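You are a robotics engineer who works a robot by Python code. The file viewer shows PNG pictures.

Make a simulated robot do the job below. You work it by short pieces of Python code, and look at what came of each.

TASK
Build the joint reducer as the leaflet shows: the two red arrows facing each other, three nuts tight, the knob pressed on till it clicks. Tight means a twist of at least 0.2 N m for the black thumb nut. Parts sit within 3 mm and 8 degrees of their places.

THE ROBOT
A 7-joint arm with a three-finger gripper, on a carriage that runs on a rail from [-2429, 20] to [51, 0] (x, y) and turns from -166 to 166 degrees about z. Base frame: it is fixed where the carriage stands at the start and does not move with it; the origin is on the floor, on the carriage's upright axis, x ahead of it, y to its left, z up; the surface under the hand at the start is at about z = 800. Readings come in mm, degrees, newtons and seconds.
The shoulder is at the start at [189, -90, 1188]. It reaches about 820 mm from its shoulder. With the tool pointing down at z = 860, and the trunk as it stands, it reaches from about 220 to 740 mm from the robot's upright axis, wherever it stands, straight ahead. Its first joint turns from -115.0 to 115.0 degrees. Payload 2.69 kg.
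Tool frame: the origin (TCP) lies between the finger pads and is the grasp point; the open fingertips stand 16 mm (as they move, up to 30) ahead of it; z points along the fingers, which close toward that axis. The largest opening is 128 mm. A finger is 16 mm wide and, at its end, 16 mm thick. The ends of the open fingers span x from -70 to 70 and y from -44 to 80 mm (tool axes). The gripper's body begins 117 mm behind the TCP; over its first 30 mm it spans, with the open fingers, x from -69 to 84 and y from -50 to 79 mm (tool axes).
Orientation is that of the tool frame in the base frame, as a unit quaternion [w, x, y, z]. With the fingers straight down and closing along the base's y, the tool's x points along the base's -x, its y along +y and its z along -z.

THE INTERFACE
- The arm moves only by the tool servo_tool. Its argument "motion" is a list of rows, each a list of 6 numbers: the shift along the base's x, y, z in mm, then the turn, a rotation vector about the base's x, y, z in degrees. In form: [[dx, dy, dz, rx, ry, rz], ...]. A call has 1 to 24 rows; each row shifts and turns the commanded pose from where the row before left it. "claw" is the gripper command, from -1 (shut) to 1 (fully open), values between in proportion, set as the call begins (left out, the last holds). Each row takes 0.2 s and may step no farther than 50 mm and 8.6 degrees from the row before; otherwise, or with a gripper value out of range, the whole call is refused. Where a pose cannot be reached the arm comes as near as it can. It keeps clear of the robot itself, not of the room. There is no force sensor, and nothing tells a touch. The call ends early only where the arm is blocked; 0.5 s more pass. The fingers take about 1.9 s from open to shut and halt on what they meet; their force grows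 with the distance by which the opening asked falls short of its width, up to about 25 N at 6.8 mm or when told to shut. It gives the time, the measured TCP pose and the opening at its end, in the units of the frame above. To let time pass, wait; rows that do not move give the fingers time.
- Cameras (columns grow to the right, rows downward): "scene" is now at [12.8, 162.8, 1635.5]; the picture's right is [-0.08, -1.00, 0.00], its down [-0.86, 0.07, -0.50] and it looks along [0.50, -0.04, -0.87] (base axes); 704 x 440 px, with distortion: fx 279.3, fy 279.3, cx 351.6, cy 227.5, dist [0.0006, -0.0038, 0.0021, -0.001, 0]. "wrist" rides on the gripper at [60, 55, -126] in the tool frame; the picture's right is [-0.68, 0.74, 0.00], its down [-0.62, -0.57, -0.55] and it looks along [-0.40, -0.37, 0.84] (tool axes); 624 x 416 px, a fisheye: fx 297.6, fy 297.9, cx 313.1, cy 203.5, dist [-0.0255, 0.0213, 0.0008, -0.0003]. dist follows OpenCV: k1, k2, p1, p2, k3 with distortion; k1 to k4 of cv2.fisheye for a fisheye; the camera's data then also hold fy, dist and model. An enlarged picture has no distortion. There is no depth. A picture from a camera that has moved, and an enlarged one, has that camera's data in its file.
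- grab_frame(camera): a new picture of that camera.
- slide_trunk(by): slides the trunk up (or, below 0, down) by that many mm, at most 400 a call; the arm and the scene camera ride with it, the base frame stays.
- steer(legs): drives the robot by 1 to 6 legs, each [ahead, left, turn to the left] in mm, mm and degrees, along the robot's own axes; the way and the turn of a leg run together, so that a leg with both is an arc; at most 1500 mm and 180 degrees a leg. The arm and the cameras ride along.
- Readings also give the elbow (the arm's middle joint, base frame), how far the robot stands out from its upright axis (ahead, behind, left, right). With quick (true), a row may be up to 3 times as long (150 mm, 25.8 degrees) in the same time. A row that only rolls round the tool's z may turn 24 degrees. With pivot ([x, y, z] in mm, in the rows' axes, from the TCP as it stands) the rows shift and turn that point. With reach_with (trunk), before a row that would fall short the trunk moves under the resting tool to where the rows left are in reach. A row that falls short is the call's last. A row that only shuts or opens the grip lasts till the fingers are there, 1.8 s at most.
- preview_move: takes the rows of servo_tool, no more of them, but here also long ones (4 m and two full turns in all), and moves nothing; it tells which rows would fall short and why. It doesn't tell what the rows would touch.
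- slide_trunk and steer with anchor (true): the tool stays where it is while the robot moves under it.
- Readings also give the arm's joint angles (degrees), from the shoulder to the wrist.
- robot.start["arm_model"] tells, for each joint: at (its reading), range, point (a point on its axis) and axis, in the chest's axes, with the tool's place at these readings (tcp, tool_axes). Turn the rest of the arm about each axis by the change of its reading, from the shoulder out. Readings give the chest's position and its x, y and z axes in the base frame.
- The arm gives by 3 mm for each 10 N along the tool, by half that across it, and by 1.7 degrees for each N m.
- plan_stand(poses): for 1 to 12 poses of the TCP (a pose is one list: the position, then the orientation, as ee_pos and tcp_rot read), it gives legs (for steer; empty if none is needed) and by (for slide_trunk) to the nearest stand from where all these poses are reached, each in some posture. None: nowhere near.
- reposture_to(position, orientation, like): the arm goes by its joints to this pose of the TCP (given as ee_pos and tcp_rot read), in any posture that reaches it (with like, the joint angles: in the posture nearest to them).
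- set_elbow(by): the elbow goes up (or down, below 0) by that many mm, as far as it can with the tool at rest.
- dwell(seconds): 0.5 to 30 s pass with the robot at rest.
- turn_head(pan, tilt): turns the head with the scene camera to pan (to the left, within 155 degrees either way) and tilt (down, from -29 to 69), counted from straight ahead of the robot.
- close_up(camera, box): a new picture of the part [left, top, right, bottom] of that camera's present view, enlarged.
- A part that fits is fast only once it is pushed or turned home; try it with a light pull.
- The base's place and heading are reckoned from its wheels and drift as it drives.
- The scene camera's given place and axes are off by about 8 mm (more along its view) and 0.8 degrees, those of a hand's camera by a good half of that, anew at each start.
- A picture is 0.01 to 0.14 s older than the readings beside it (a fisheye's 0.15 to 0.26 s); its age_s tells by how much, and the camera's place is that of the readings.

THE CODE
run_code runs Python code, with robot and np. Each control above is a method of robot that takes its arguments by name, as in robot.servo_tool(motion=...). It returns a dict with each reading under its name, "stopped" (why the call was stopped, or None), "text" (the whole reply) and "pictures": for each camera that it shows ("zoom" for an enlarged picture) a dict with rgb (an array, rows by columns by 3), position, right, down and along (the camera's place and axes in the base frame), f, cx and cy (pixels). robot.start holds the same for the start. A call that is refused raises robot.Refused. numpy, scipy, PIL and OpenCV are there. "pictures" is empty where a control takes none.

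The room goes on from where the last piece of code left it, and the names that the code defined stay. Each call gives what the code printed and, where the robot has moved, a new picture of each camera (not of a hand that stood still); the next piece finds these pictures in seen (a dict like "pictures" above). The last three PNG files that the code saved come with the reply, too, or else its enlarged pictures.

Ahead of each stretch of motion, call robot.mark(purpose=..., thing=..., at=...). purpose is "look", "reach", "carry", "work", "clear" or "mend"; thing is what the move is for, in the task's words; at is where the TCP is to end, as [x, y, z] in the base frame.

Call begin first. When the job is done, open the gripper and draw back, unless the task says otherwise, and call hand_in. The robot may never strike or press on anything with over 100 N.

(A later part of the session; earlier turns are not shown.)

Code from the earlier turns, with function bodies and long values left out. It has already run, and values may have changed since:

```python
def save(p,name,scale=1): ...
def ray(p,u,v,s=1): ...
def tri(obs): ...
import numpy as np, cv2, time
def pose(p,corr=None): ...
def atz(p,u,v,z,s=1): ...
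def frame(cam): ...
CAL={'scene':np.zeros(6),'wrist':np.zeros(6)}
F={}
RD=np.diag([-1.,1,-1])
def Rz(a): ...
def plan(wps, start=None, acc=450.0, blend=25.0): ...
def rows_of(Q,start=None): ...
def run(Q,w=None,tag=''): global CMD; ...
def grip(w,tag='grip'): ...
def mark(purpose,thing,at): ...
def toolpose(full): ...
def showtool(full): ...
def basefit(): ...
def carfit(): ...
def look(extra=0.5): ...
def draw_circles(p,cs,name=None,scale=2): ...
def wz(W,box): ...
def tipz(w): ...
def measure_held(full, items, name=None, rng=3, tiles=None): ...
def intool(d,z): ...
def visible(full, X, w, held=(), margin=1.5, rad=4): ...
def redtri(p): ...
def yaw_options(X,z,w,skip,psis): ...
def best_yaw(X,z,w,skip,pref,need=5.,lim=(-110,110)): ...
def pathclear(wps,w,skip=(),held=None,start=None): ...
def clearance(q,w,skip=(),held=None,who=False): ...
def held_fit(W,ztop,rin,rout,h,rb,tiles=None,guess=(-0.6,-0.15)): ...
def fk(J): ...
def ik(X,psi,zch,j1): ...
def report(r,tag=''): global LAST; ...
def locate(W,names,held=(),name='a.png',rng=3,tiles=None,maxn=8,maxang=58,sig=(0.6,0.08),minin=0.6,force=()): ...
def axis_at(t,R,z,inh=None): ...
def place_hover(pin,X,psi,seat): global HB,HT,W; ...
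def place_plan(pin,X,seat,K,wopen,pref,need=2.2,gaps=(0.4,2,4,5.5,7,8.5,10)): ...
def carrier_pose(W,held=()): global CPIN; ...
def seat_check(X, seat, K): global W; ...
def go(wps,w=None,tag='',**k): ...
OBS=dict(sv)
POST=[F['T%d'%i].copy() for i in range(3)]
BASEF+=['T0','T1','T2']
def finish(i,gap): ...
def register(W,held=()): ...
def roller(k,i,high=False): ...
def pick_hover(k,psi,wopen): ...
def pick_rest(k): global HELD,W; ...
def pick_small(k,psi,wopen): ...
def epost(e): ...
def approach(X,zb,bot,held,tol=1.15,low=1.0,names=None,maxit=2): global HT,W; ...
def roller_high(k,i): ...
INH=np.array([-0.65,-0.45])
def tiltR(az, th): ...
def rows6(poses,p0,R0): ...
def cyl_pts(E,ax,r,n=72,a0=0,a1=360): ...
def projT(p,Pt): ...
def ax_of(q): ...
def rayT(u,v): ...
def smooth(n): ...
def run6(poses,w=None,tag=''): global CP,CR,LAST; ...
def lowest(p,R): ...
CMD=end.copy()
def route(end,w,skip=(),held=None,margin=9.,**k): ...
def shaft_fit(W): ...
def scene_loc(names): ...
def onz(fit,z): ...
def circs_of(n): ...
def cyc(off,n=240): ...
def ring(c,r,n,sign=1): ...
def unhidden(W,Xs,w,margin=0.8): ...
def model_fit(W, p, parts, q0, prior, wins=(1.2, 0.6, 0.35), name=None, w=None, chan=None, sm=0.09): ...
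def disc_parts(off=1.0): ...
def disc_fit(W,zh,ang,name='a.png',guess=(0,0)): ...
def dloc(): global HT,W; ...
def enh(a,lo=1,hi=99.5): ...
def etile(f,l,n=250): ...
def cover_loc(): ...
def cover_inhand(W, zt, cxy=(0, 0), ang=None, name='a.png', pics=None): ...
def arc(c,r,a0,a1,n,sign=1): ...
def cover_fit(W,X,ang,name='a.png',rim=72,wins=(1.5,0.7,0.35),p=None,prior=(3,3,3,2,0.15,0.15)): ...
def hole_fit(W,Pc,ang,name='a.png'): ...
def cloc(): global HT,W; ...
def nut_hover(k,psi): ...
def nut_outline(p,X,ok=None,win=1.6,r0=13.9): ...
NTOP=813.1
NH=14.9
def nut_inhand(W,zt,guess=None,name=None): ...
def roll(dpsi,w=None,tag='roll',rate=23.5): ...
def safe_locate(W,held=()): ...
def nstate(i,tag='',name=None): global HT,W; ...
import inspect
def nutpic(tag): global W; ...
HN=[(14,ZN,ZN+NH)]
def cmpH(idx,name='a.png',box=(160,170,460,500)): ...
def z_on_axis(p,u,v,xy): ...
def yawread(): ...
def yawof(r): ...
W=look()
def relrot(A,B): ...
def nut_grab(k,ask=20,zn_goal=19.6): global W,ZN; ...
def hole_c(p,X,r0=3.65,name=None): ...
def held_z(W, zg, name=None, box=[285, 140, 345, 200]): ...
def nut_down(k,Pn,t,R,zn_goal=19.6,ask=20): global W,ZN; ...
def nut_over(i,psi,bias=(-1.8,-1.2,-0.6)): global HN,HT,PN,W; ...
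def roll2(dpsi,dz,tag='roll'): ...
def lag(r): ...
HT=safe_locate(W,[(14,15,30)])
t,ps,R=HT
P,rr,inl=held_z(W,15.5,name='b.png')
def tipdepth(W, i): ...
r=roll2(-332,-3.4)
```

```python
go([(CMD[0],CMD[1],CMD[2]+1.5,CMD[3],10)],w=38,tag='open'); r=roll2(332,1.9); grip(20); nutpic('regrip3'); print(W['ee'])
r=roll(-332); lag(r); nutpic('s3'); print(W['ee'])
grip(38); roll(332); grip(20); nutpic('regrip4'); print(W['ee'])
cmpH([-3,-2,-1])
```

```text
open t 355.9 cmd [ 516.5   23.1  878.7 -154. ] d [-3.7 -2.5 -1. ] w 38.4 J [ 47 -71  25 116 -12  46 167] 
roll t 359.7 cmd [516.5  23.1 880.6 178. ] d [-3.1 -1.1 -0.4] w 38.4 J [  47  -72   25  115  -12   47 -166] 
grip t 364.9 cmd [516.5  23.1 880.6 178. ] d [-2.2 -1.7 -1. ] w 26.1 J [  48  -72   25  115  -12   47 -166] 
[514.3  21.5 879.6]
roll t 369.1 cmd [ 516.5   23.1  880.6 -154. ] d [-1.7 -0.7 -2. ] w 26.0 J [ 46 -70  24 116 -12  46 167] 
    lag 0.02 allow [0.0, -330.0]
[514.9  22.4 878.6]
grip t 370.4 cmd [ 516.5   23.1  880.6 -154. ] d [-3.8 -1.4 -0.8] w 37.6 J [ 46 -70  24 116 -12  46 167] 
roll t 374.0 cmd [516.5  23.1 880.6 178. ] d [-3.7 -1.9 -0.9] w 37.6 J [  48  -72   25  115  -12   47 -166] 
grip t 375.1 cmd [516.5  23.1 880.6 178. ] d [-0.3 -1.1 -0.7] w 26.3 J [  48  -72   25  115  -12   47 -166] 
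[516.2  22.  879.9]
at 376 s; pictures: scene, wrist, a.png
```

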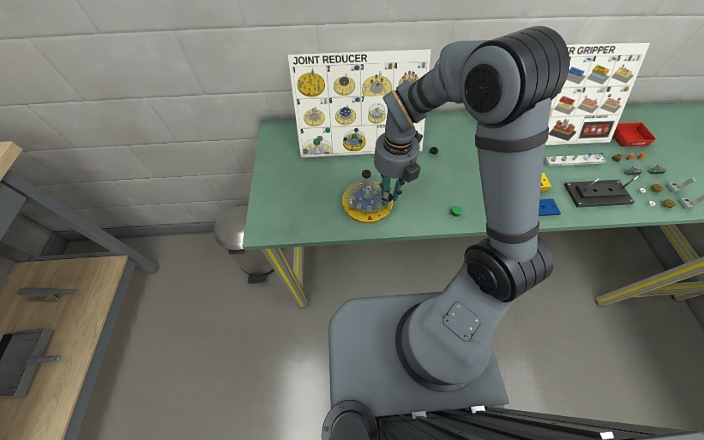

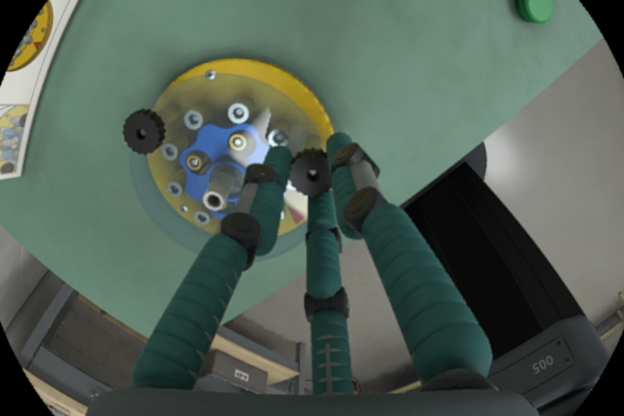

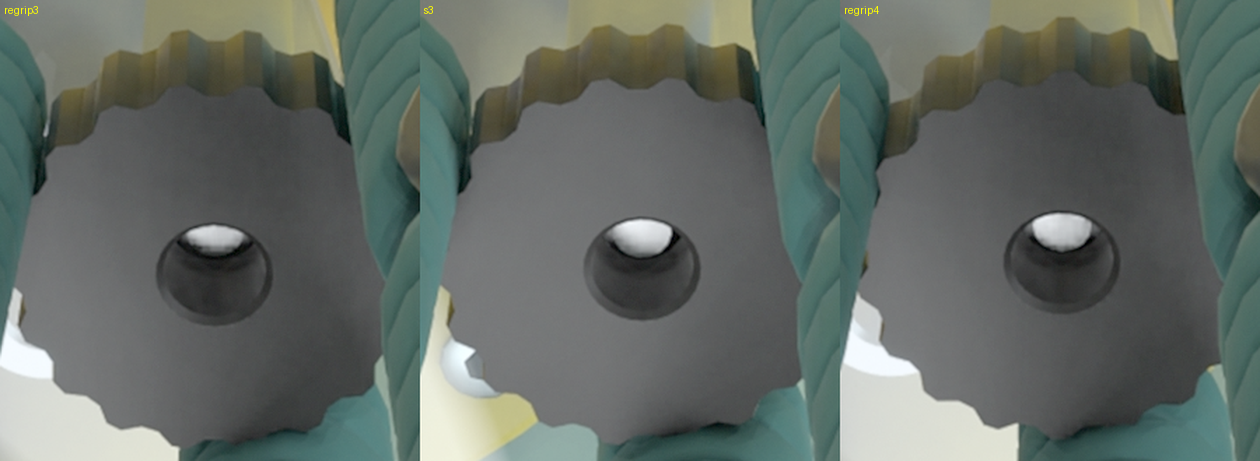

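```python
r=roll(-332); lag(r); nutpic('s4'); print(W['ee'])
grip(38); roll(332); grip(20); nutpic('regrip5'); print(W['ee'])
r=roll(-270); lag(r); nutpic('s5a'); print(W['ee'])
cmpH([-3,-2,-1])
```

```text
roll t 379.2 cmd [ 516.5   23.1  880.6 -154. ] d [-1.9 -0.3 -1.4] w 26.3 J [ 47 -72  25 115 -12  46 167] 
    lag -0.23 allow [0.0, -330.0]
[514.6  22.8 879.2]
grip t 380.5 cmd [ 516.5   23.1  880.6 -154. ] d [-2.9 -3.1 -1.6] w 37.5 J [ 47 -72  25 115 -12  46 167] 
roll t 384.1 cmd [516.5  23.1 880.6 178. ] d [-3.9 -1.5  0. ] w 37.5 J [  48  -73   25  114  -12   48 -166] 
grip t 385.3 cmd [516.5  23.1 880.6 178. ] d [-1.8  0.1 -2. ] w 26.6 J [  48  -73   25  114  -12   48 -166] 
[514.7  23.2 878.6]
roll t 388.8 cmd [516.5  23.1 880.6 -92. ] d [-1.2 -0.5 -1.1] w 26.6 J [ 46 -70  24 116 -12  46 105] 
    lag 0.06 allow [70.0, -270.0]
[515.3  22.6 879.5]
at 389 s; pictures: scene, wrist, a.png
```

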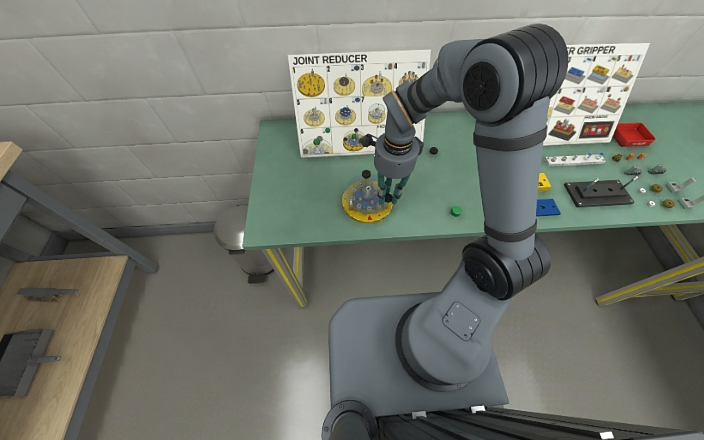

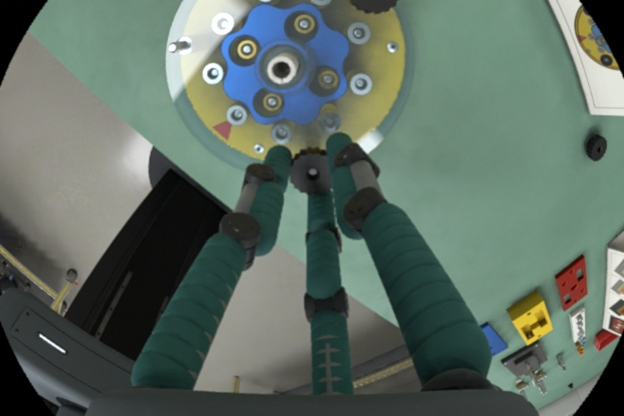

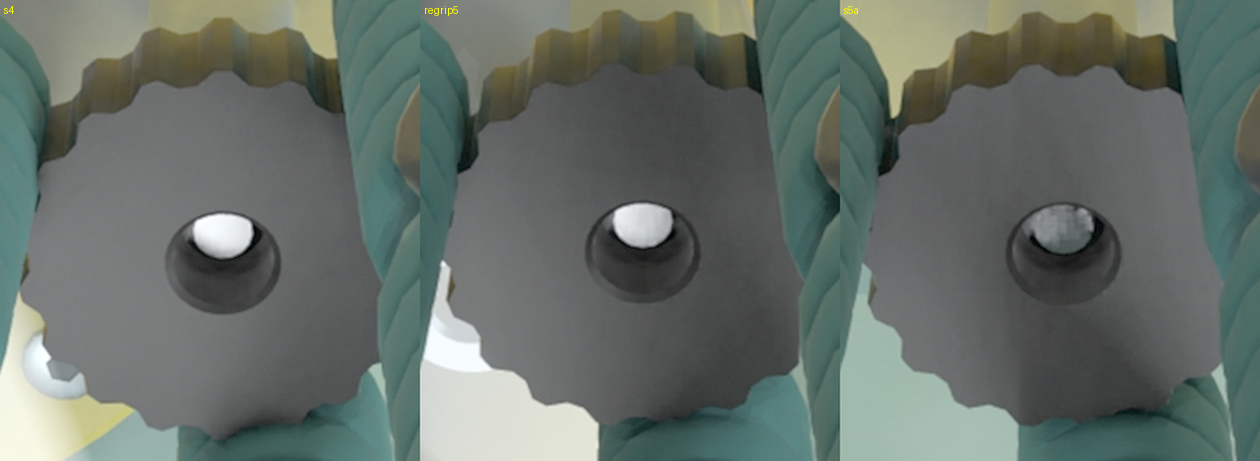

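```python
Q=np.array([np.r_[CMD[:3],CMD[3]-a] for a in (8,20,32,43,50)]); r=run(Q,None,'snug'); lag(r); nutpic('s5b'); print(W['ee'])
cmpH([-3,-2,-1])
```

```text
snug t 390.6 cmd [ 516.5   23.1  880.6 -142. ] d [-1.3 -0.6 -0.9] w 26.6 J [ 46 -71  24 116 -12  46 154] 
    lag 1.05 allow [20.0, -320.0]
[515.3  22.5 879.7]
at 391 s; pictures: scene, wrist, a.png
```

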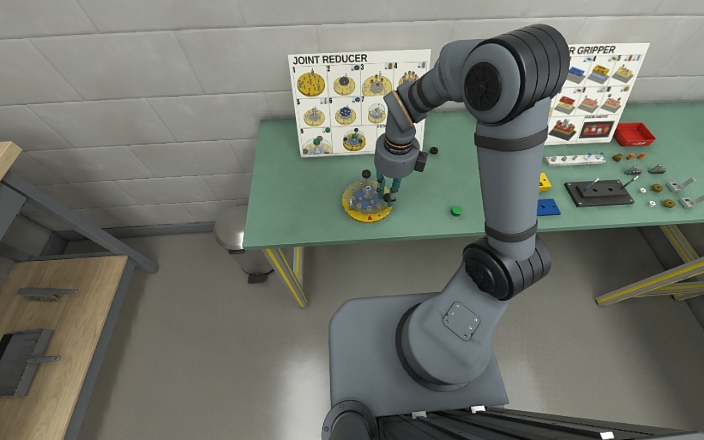

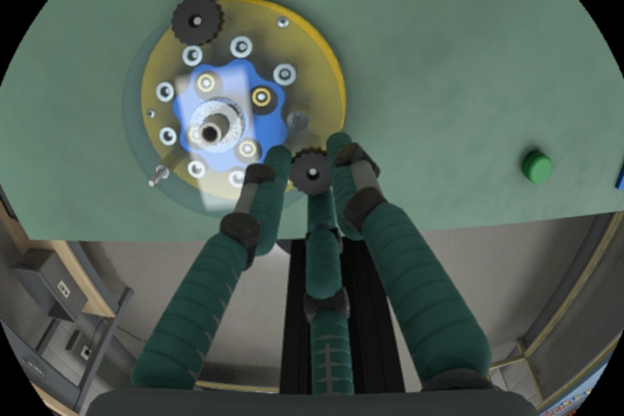

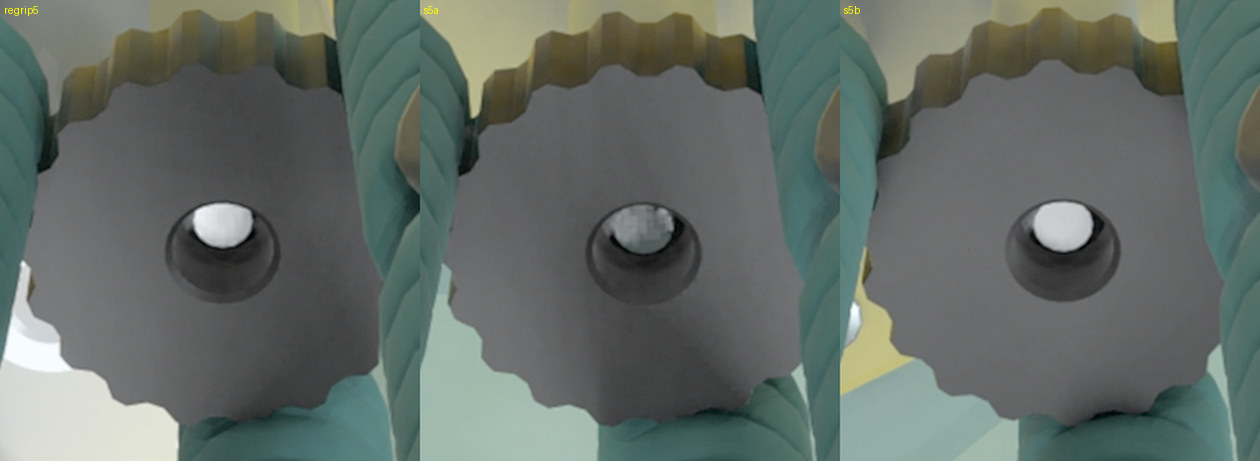

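```python
OBS['stud0']=np.array([515.2,22.4,14.5,861.2])
S=frame('scene'); 
z=robot.close_up(camera='scene',box=[395,40,475,170]); pz=z['pictures']['zoom']; save(pz,'a.png')
print({k:v for k,v in pz.items() if k!='rgb'})
z2=robot.close_up(camera='scene',box=[415,135,455,170]); pz2=z2['pictures']['zoom']; save(pz2,'b.png')
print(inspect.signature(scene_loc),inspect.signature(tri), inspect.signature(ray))
for psi in (-142,-90,-45,0,45,90):
    end=np.r_[737.5,-174.9,833,psi]
    d=end[:3]-CMD[:3]
    print(psi,robot.preview_move(motion=[[0,0,30,0,0,0],[d[0],d[1],0,0,0,psi-CMD[3]],[0,0,d[2]-30,0,0,0]])['text'][:300])
```

```text
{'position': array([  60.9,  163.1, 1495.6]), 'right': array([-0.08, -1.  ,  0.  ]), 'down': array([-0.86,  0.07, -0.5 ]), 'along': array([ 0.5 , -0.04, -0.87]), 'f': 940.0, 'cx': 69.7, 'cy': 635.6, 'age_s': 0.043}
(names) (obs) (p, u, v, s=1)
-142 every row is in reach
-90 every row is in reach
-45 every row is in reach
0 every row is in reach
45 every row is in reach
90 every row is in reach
at 391 s; pictures: scene, wrist, a.png, b.png
```

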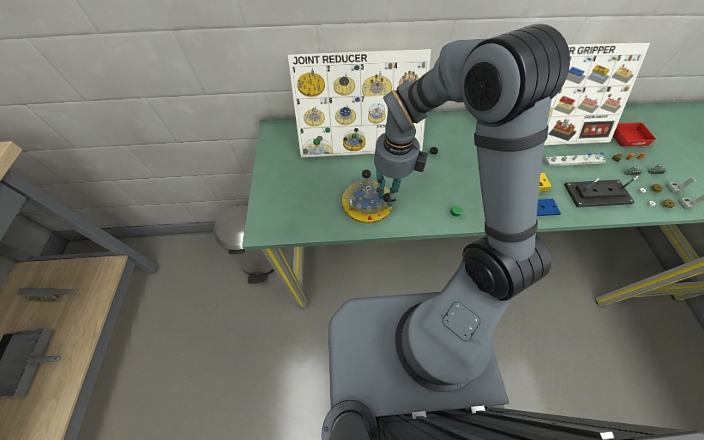

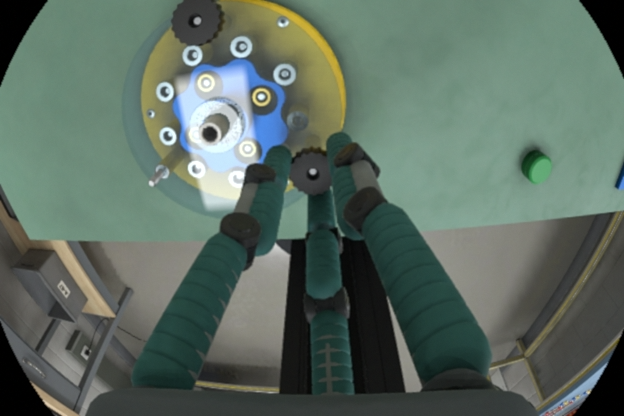

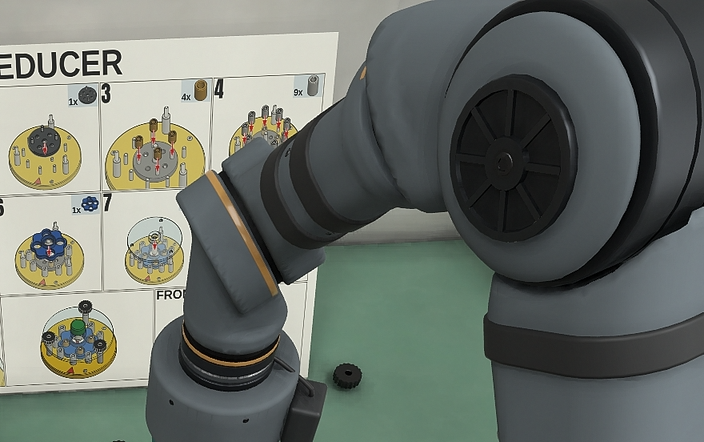

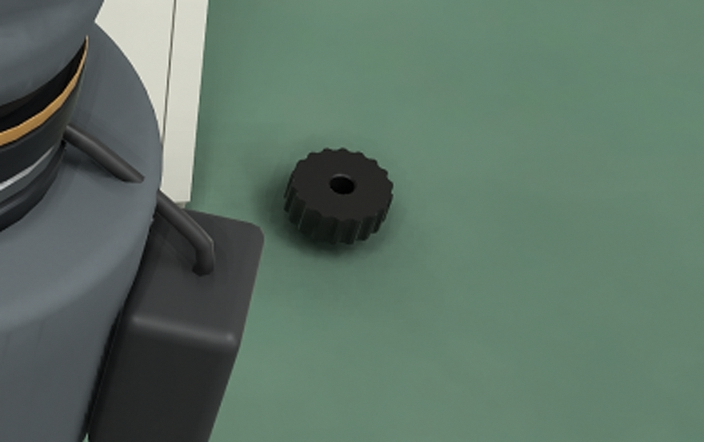

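```python
Sx=scene_loc(['S1','S2','r0','r8','r7','r6','T2']); print(type(Sx))
Sf=Sx if isinstance(Sx,dict) else [a for a in Sx if isinstance(a,dict)][0]
for q in (pz,pz2): q['cam']='scene'; q['pose']=Sf['pose']
br=atz(pz2,190,202,800.5); n2=atz(pz2,342,184,NTOP); print('BR',br,'N2',n2)
for zz in (900,950,1000,1050,1100): print(zz,atz(pz,338,33,zz))
zl=robot.close_up(camera='scene',box=[280,45,340,165])['pictures']['zoom']; zl['cam']='scene'; zl['pose']=Sf['pose']; save(zl,'a.png')
print(atz(Sf,301,158,800.5),[atz(Sf,288,55,zz) for zz in (950,1000,1050)])
```

```text
scene [-0.08 -0.03 -0.11 -0.   -0.   -0.  ] 7 0.20
<class 'dict'>
BR [ 746.49 -137.46  800.5 ] N2 [ 737.67 -175.13  813.1 ]
900 [1201.73 -244.42  900.  ]
950 [1107.34 -211.22  950.  ]
1000 [1012.95 -178.02 1000.  ]
1050 [ 918.55 -144.83 1050.  ]
1100 [ 824.16 -111.63 1100.  ]
[744.38 284.44 800.5 ] [array([1108.36,  313.74,  950.  ]), array([1013.88,  300.19, 1000.  ]), array([ 919.39,  286.65, 1050.  ])]
at 391 s; pictures: a.png
```

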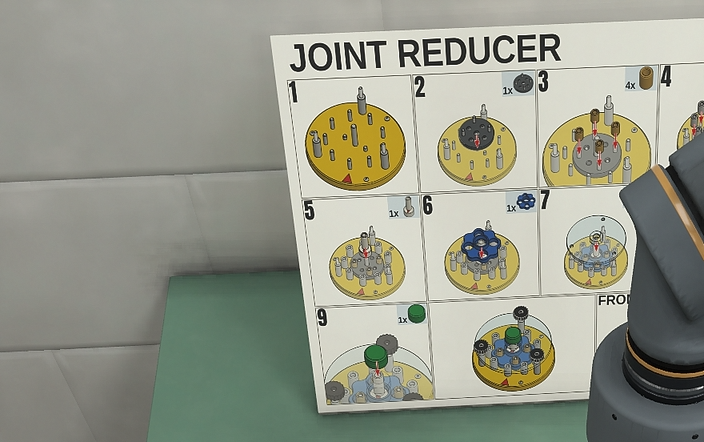

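```python
F['N2']=np.array([737.6,-175.0,812.9])
mark('clear','black thumb nut',[POST[0][0],POST[0][1],900]); grip(40)
X=F['N2']; psi=28; off=(Rz(psi)@RD@np.r_[INH,0])[:2]; end=np.r_[X[:2]-off,813.5+30.6+7,psi]; end[:3]-=np.array([-2.5,-1.2,-0.8])
wps=route(end,40,vend=70); print(np.round(np.array([w[:5] for w in wps]),1)); Q=plan(wps); print(len(Q))
assert len(Q)<=30
print(robot.preview_move(motion=rows_of(Q)[:24])['text'])
mark('reach','black thumb nut',[X[0],X[1],832.7]); go(wps,tag='over N2')
W=look(); W['pose']=pose(W,CAL['wrist']); t,R=toolpose(W)
p=wz(W,[280,125,350,195]); c,rr,inl=hole_c(p,np.r_[X[:2],NTOP],r0=3.9,name='a.png'); print(t,c,rr,inl,(c-t)@R)
```

```text
grip t 391.9 cmd [ 516.5   23.1  880.6 -142. ] d [-4.5 -0.7 -1.5] w 40.1 J [ 46 -71  24 116 -12  46 155] 
[[ 516.5   23.1  906.6 -142.   130. ]
 [ 739.3 -173.7  861.9   28.   220. ]
 [ 739.3 -173.7  851.9   28.    70. ]]
24
every row is in reach
over N2 t 397.2 cmd [ 739.3 -173.7  851.9   28. ] d [-3.2 -3.  -1.4] w 39.6 J [ 32 -21  63  45 -25  86 -64] 
[ 736.09 -177.6   850.03] [ 736.08 -175.48  813.1 ] 3.5702216256496873 0.7166666666666667 [-0.83  1.87 36.94]
at 398 s; pictures: scene, wrist, a.png
```

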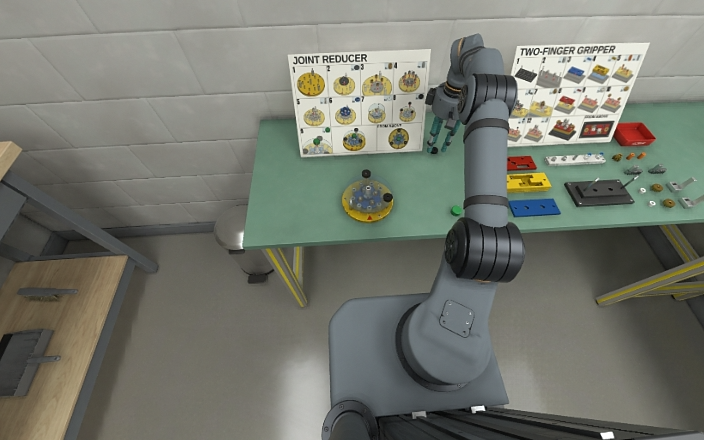

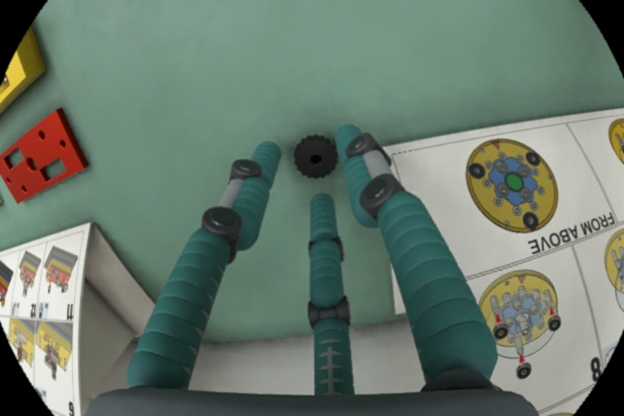

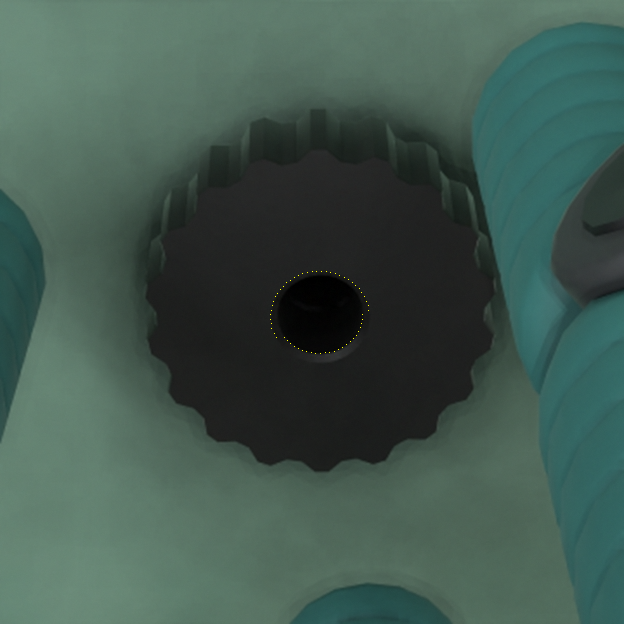

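```python
c=atz(p,321,316,NTOP); print((c-t)@R)
nut_down('N2',(c-t)@R,t,R)
```

```text
[-1.17  1.79 36.94]
shift -1.5165163441669165 1.1078770316658222
down t 398.9 cmd [ 737.8 -172.6  834.9   28. ] d [-2.6 -2.2 -1.3] w 40.0 J [ 33 -23  64  47 -23  82 -62] 
grip t 400.0 cmd [ 737.8 -172.6  834.9   28. ] d [-2.6 -2.2 -1.3] w 26.4 J [ 33 -23  64  47 -23  82 -62] 
held [-0.82 -0.26 21.64] 3.5868097240535657 0.8 ee z-NTOP 20.5
at 401 s; pictures: scene, wrist, a.png
```

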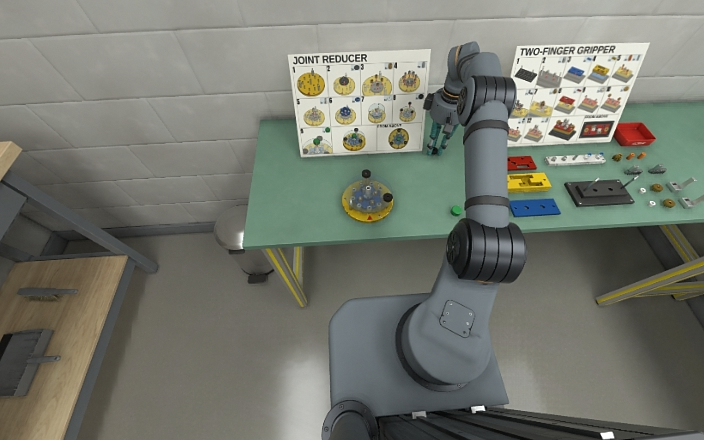

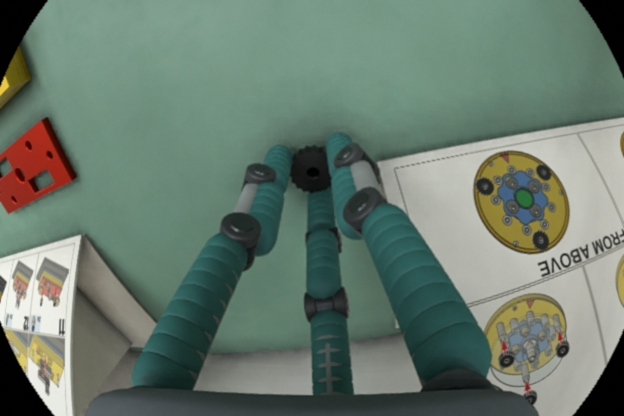

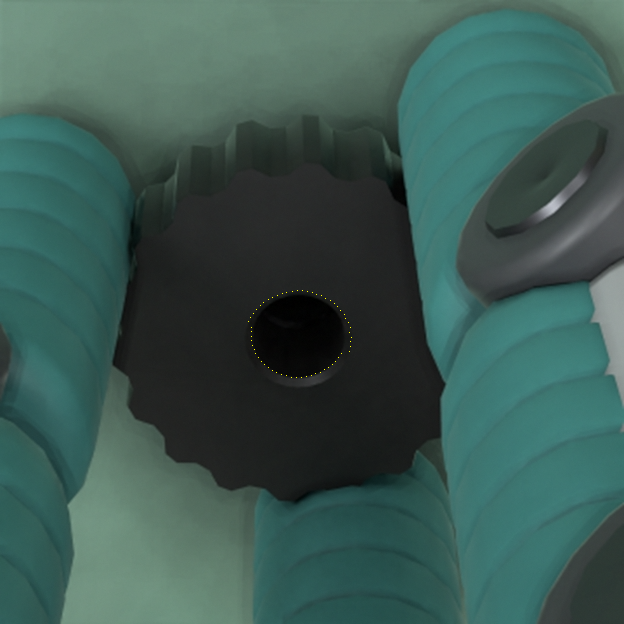

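```python
ZN=20.9
nut_over(2,115)
```

```text
[[ 737.8 -172.6  884.9   28.   130. ]
 [ 517.5  130.3  920.1  115.   220. ]
 [ 517.5  130.3  898.1  115.    60. ]]
over stud t 404.3 cmd [517.5 130.3 898.1 115. ] d [-3.4 -3.5  0.5] w 26.4 J [ 40 -79  29 102 -15  57 -92] 
   seen: tool-cmd [-2.59 -3.34 -0.73] dpsi -0.20 tilt [-0.02  0.08] n 7 emax 0.27
   nut in tool [-0.75 -0.34 20.99] r 3.9296025177260043 0.9333333333333333 bottom - stud [-0.99 -2.11  4.37]
at 405 s; pictures: scene, wrist, c.png, a.png
```

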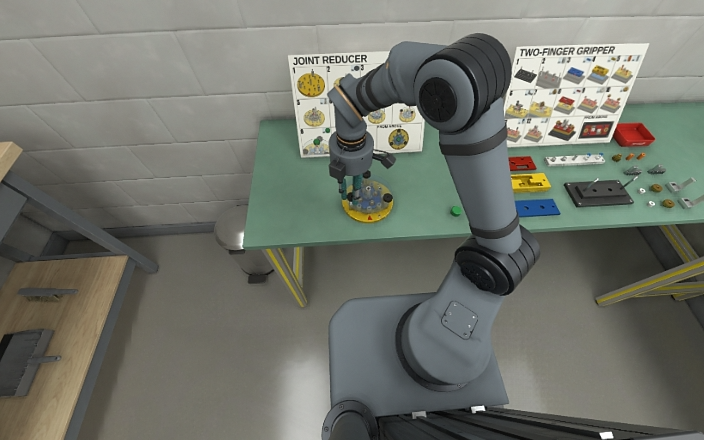

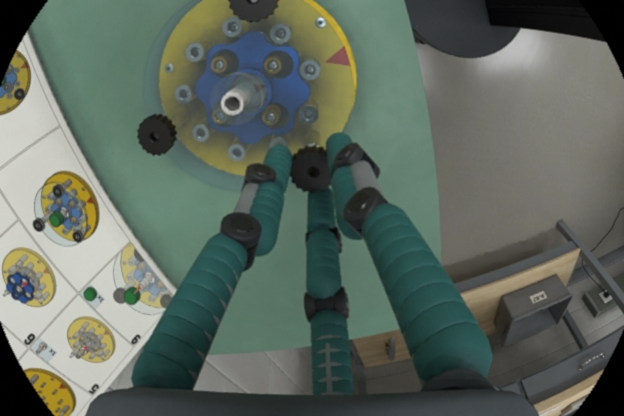

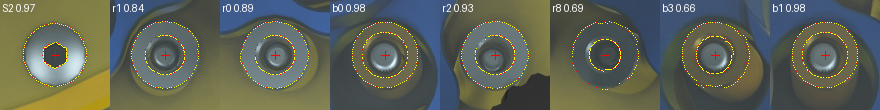

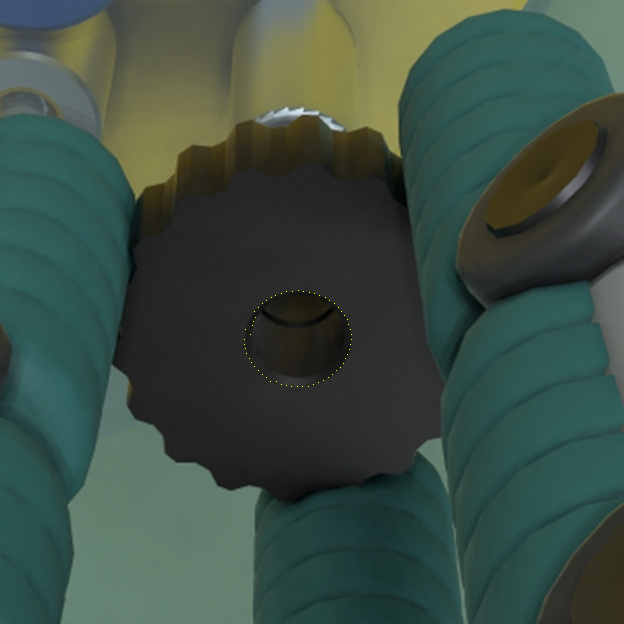

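```python
ZN=21.0
t,R,err=approach(POST[2],ZN+NH,np.r_[-0.68,-0.36,ZN+NH],HN,names=BASEF,tol=1.1,maxit=2)
print(err,t,CMD)
if np.linalg.norm(err)<1.3:
    go([(CMD[0]-0.5*err[0],CMD[1]-0.5*err[1],884.2,CMD[3],18)],tag='on stud')
    p=nutpic('on2'); HT=safe_locate(W,HN); t,ps,R=HT; P,rr,inl=held_z(W,ZN,name='a.png'); print(t,P,inl,'nut top',t[2]-P[2],W['J'])
```

```text
align t 405.5 cmd [517.8 131.6 895.5 115. ] d [-3.4 -2.9 -1.1] w 26.4 J [ 40 -79  29 102 -15  57 -91] 
   seen: tool-cmd [-2.85 -3.24 -0.42] dpsi -0.24 tilt [-0.08  0.06] n 5 emax 0.24
   bottom - pin [-0.92 -0.84  2.01]
align t 406.5 cmd [518.7 132.4 894.5 115. ] d [-3.  -3.8  0.1] w 26.4 J [ 40 -79  30 102 -15  57 -91] 
   seen: tool-cmd [-2.58 -3.25 -0.67] dpsi -0.16 tilt [-0.03  0.11] n 5 emax 0.24
   bottom - pin [0.24 0.03 0.75]
[0.24 0.03] [516.13 129.19 893.85] [518.7  132.44 894.52 115.  ]
on stud t 407.9 cmd [518.6 132.4 884.2 115. ] d [-3.3 -3.1  1.5] w 26.4 J [ 42 -81  32 100 -15  56 -91] 
   seen: tool-cmd [-2.28 -2.84  1.03] dpsi -0.21 tilt [-0.11  0.27] n 8 emax 0.29
[516.3  129.59 885.23] [-0.72 -0.37 21.08] 0.7833333333333333 nut top 864.152070561567 [42.5, -81.3, 31.7, 100.4, -14.9, 56.2, -91.1]
at 408 s; pictures: scene, wrist, a.png
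```

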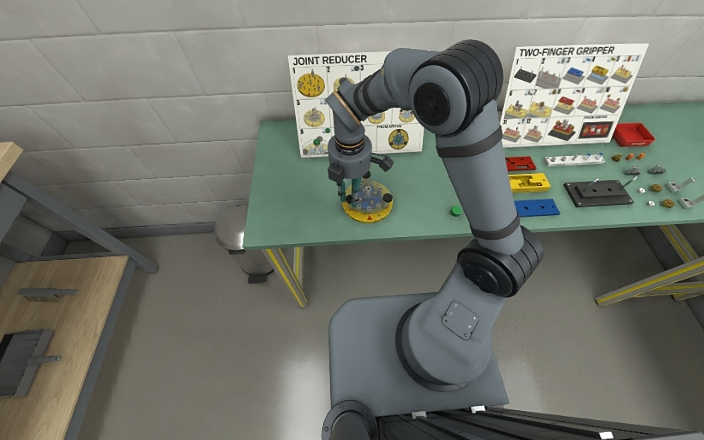

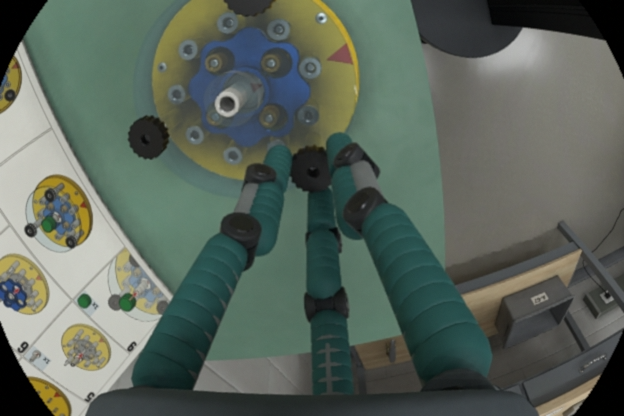

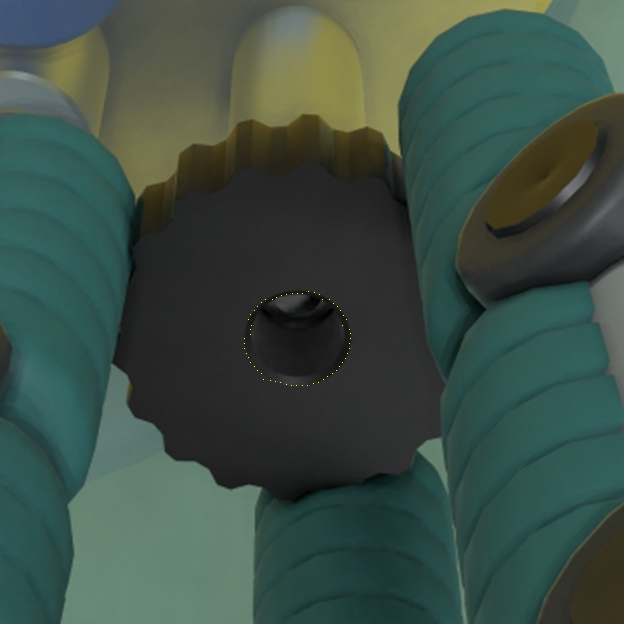

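```python
mark('work','black thumb nut',[POST[2][0],POST[2][1],880])
r=roll2(-257,-1.2); lag(r); nutpic('s1'); print(W['ee'])
grip(38); r=roll2(331,-2.0); lag(r); grip(20); nutpic('regrip2'); print(W['ee'])
dz=min(0,(W['ee'][2]-1.2)-CMD[2]); print('dz',dz)
r=roll2(-331,dz) if dz<-0.5 else roll(-331); lag(r); nutpic('s2'); print(W['ee'])
cmpH([-3,-2,-1])
```

```text
roll t 411.4 cmd [ 518.6  132.4  883.  -142. ] d [-4.  -3.3  1.5] w 26.4 J [ 51 -90  35  93 -16  60 165] 
    lag 0.28 allow [10.0, -330.0]
[514.6 129.1 884.5]
grip t 412.9 cmd [ 518.6  132.4  883.  -142. ] d [-2.7 -0.4 -1. ] w 37.6 J [ 51 -90  35  93 -16  60 165] 
roll t 416.8 cmd [518.6 132.4 881.  189. ] d [-2.8 -1.8 -0.8] w 37.6 J [  40  -79   31  103  -14   53 -164] 
    lag 0.18 allow [340.0, 0.0]
grip t 417.8 cmd [518.6 132.4 881.  189. ] d [-3.1 -2.2 -0.9] w 26.4 J [  40  -79   31  103  -14   54 -164] 
[515.5 130.2 880.1]
dz -2.1000000000000227
roll t 422.1 cmd [ 518.6  132.4  878.9 -142. ] d [-3.2 -3.5  1.1] w 26.4 J [ 50 -89  36  94 -16  59 165] 
    lag 0.07 allow [10.0, -330.0]
[515.4 128.9 880. ]
at 423 s; pictures: scene, wrist, a.png
```

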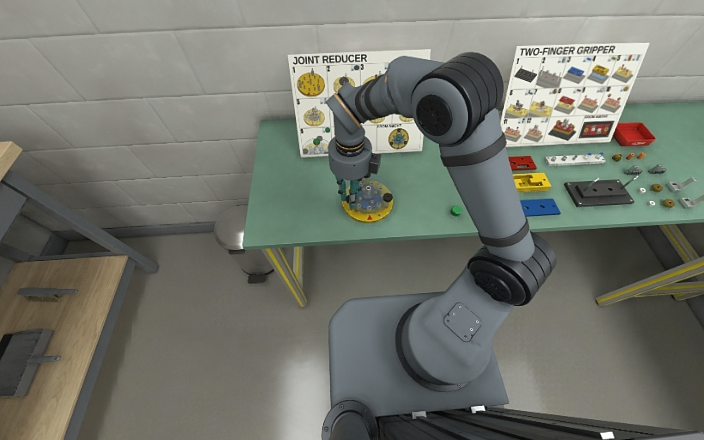

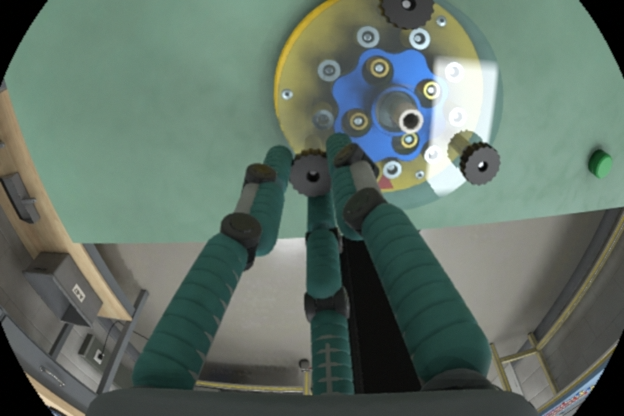

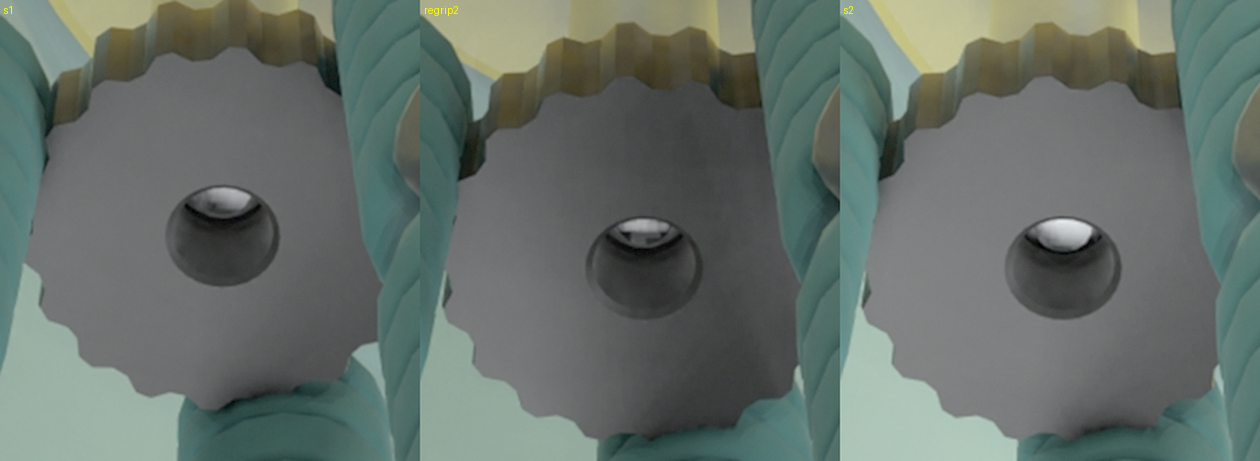

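```python
grip(38); r=roll2(331,1.8); grip(20); nutpic('regrip3'); print(W['ee'])
r=roll(-331); lag(r); nutpic('s3'); print(W['ee'])
grip(38); roll(331); grip(20); nutpic('regrip4'); print(W['ee'])
r=roll(-331); lag(r); nutpic('s4'); print(W['ee'])
cmpH([-3,-2,-1])
```

```text
grip t 423.3 cmd [ 518.6  132.4  878.9 -142. ] d [-2.8 -3.1  0.9] w 38.4 J [ 50 -89  36  94 -16  59 166] 
roll t 427.2 cmd [518.6 132.4 880.7 189. ] d [-1.2 -1.9 -1.1] w 38.4 J [  40  -79   31  103  -14   54 -165] 
grip t 428.3 cmd [518.6 132.4 880.7 189. ] d [-3.7 -2.6 -0.2] w 25.7 J [  40  -79   31  103  -14   53 -164] 
[514.9 129.8 880.5]
roll t 432.4 cmd [ 518.6  132.4  880.7 -142. ] d [-1.9 -2.6 -1.1] w 26.3 J [ 50 -90  36  94 -16  58 165] 
    lag -0.08 allow [10.0, -330.0]
[516.7 129.8 879.6]
grip t 433.4 cmd [ 518.6  132.4  880.7 -142. ] d [-2.  -2.1 -0.9] w 38.5 J [ 50 -90  36  94 -16  58 165] 
roll t 436.8 cmd [518.6 132.4 880.7 189. ] d [-2.1 -2.9 -1.3] w 38.5 J [  39  -78   31  104  -14   54 -166] 
grip t 438.0 cmd [518.6 132.4 880.7 189. ] d [-2.8 -3.3 -1.6] w 26.2 J [  39  -78   31  104  -14   54 -165] 
[515.8 129.1 879.1]
roll t 442.5 cmd [ 518.6  132.4  880.7 -142. ] d [-2.1 -2.1 -1.4] w 26.2 J [ 50 -90  36  95 -16  58 166] 
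    lag 0.07 allow [10.0, -330.0]
[516.5 130.3 879.3]
at 443 s; pictures: scene, wrist, a.png
```

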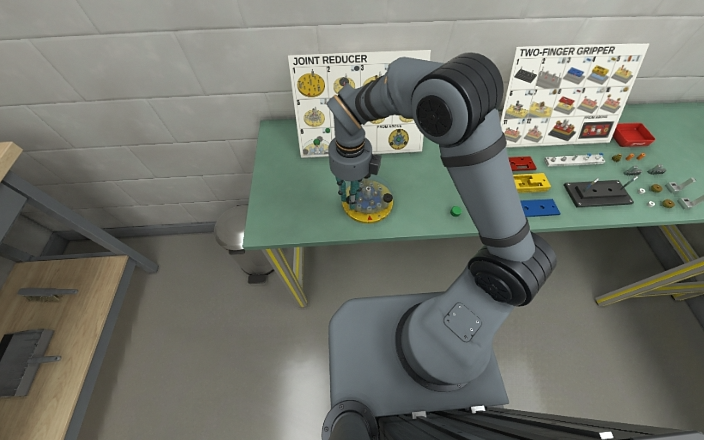

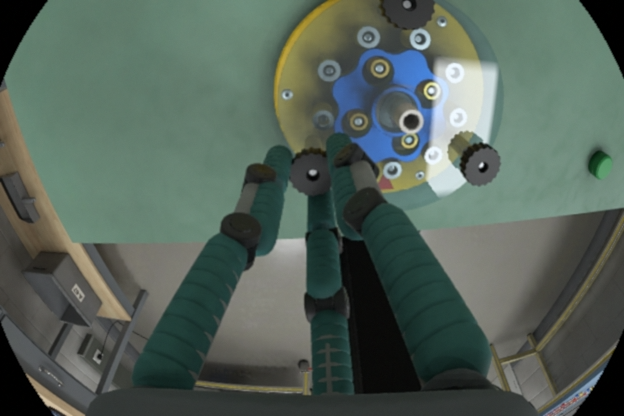

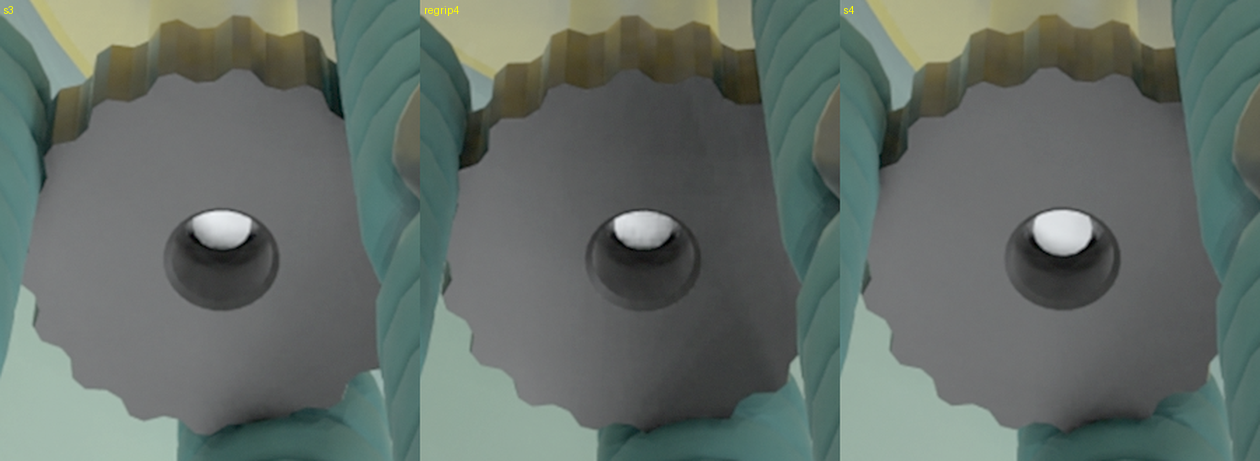

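```python
grip(38); roll(320); grip(20); nutpic('regrip5'); print(W['ee'])
st=np.cumsum([12,23,23,23,23,23,23,23,20,15,12,12,11,7]); print(st[-1])
Q=np.array([np.r_[CMD[:3],CMD[3]-a] for a in st]); r=run(Q,None,'last stroke'); lag(r); nutpic('s5'); print(W['ee'])
cmpH([-3,-2,-1])
```

```text
grip t 444.4 cmd [ 518.6  132.4  880.7 -142. ] d [-2.2 -3.1 -0.7] w 38.5 J [ 50 -90  36  94 -16  58 166] 
roll t 447.9 cmd [518.6 132.4 880.7 178. ] d [-2.6 -2.2 -1.5] w 38.5 J [  41  -79   31  102  -14   54 -154] 
grip t 449.0 cmd [518.6 132.4 880.7 178. ] d [-4.  -3.1 -0.8] w 26.9 J [  41  -79   31  102  -14   54 -154] 
[514.6 129.3 879.9]
250
last stroke t 452.7 cmd [518.6 132.4 880.7 -72. ] d [-4.1 -3.6 -1.3] w 27.6 J [ 48 -87  34  97 -15  57  95] 
    lag 0.96 allow [80.0, -260.0]
[514.6 128.9 879.4]
at 453 s; pictures: scene, wrist, a.png
```

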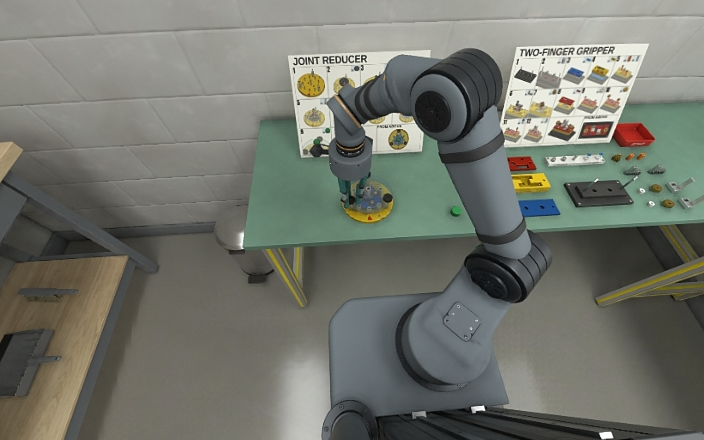

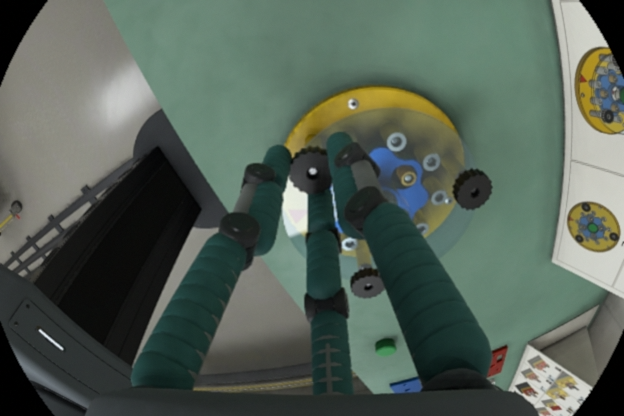

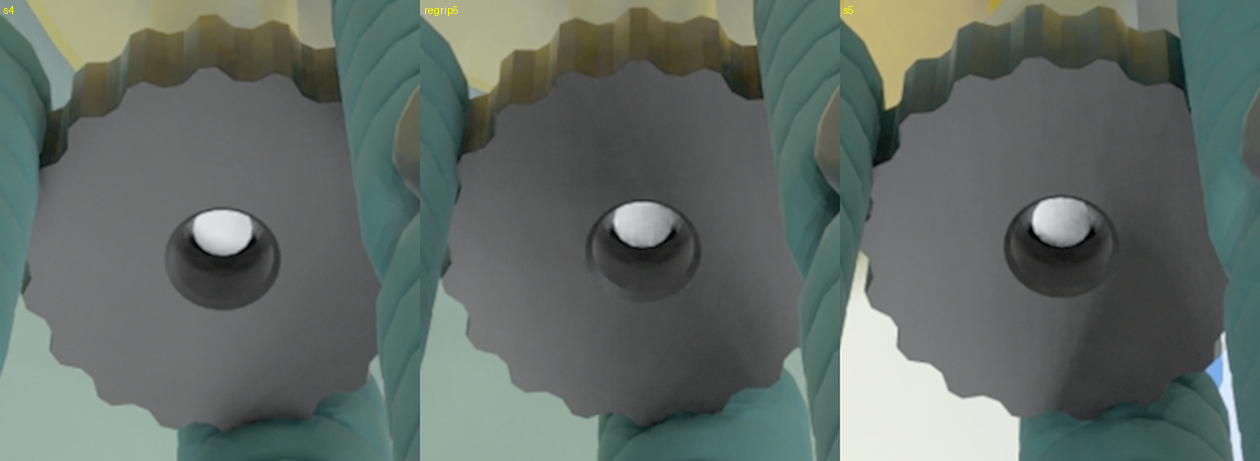

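```python
OBS['stud2']=np.array([515.9,129.9,14.5,861.2])
Sf=scene_loc(['S2','S3','r0','r1','r2','r3','r4','r5'])
pk=robot.close_up(camera='scene',box=[442,201,470,221])['pictures']['zoom']; pk['cam']='scene'; pk['pose']=Sf['pose']; save(pk,'a.png')
HT=safe_locate(W,[(14,19,34)])
pw=wz(W,[366,328,406,368]); save(pw,'b.png')
pl=wz(W,[570,40,624,140]); save(pl,'c.png')
```

```text
scene [ 0.02  0.05 -0.1  -0.01 -0.   -0.  ] 6 0.27
   seen: tool-cmd [-2.51 -2.59 -1.86] dpsi 0.36 tilt [0.02 0.05] n 6 emax 0.29
at 453 s; pictures: a.png, b.png, c.png
```

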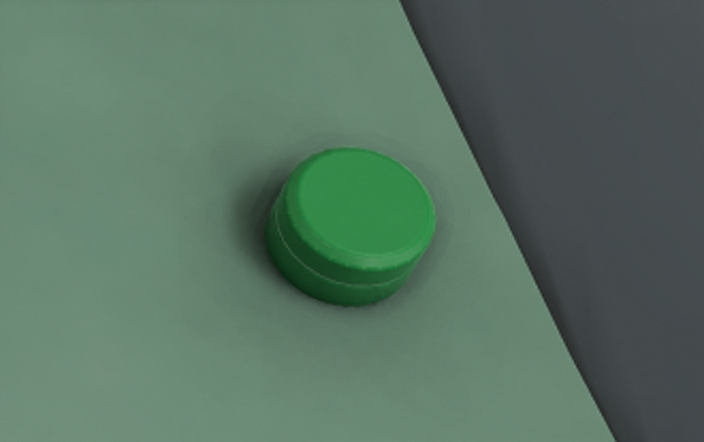

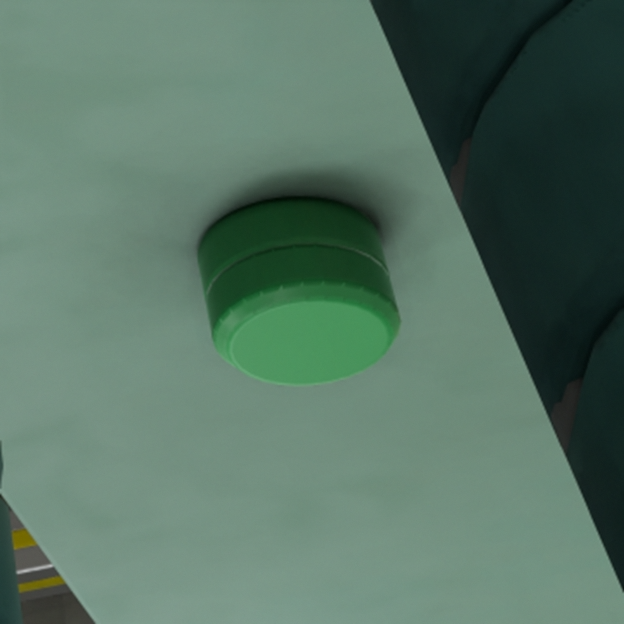

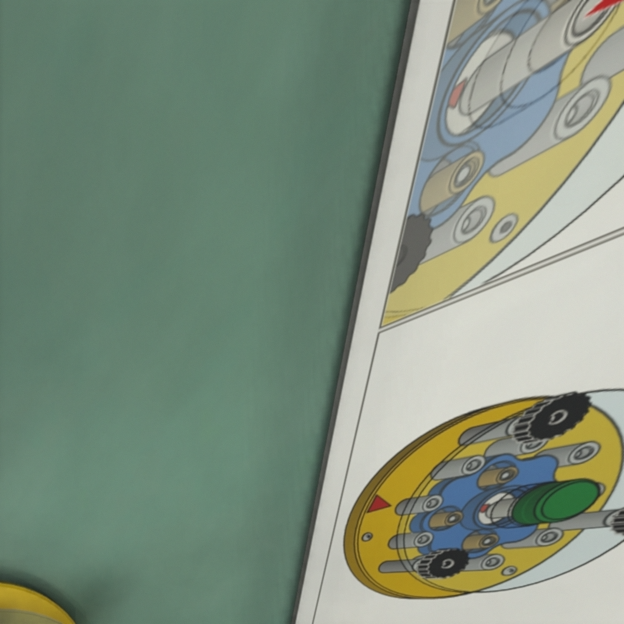

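```python
def tri2(pa,ua,pb,ub):
    zs=np.arange(795,830,0.05); A=np.array([atz(pa,*ua,z) for z in zs]); B=np.array([atz(pb,*ub,z) for z in zs]); d=np.linalg.norm(A-B,axis=1); i=d.argmin(); return (A[i]+B[i])/2,d[i]
Kt,d=tri2(pk,(361,202),pw,(309,342)); print(Kt,d)
print('flat r',np.linalg.norm(atz(pw,231,346,Kt[2])-Kt),np.linalg.norm(atz(pw,387,335,Kt[2])-Kt))
print('outer r',np.linalg.norm(atz(pw,212,338,Kt[2]-2)[:2]-Kt[:2]),np.linalg.norm(atz(pw,400,322,Kt[2]-2)[:2]-Kt[:2]))
def z_on_cyl(p,u,v,c,r):
    zs=np.arange(790,825,0.05); P=np.array([atz(p,u,v,z) for z in zs]); d=np.linalg.norm(P[:,:2]-c[:2],axis=1)-r; i=np.where(d<0)[0]; return zs[i[-1]] if len(i) else None
for nm,(u,v) in dict(bottom=(297,197),seam=(301,245),cham=(305,285)).items(): print(nm,z_on_cyl(pw,u,v,Kt,15),z_on_cyl(pw,u,v,Kt,14))
z=robot.close_up(camera='scene',box=[298,122,336,160])['pictures']['zoom']; save(z,'a.png')
ps_=robot.close_up(camera='scene',box=[356,178,386,206])['pictures']['zoom']; save(ps_,'b.png')
```

```text
[ 487.4  -187.29  814.1 ] 0.38091998125349774
flat r 12.553496284124844 12.129459910301943
outer r 15.202065905660392 14.686573226395598
bottom 798.749999999992 798.1499999999926
seam 806.5999999999849 806.0499999999854
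cham 812.8999999999792 812.3499999999797
at 453 s; pictures: a.png, b.png
```

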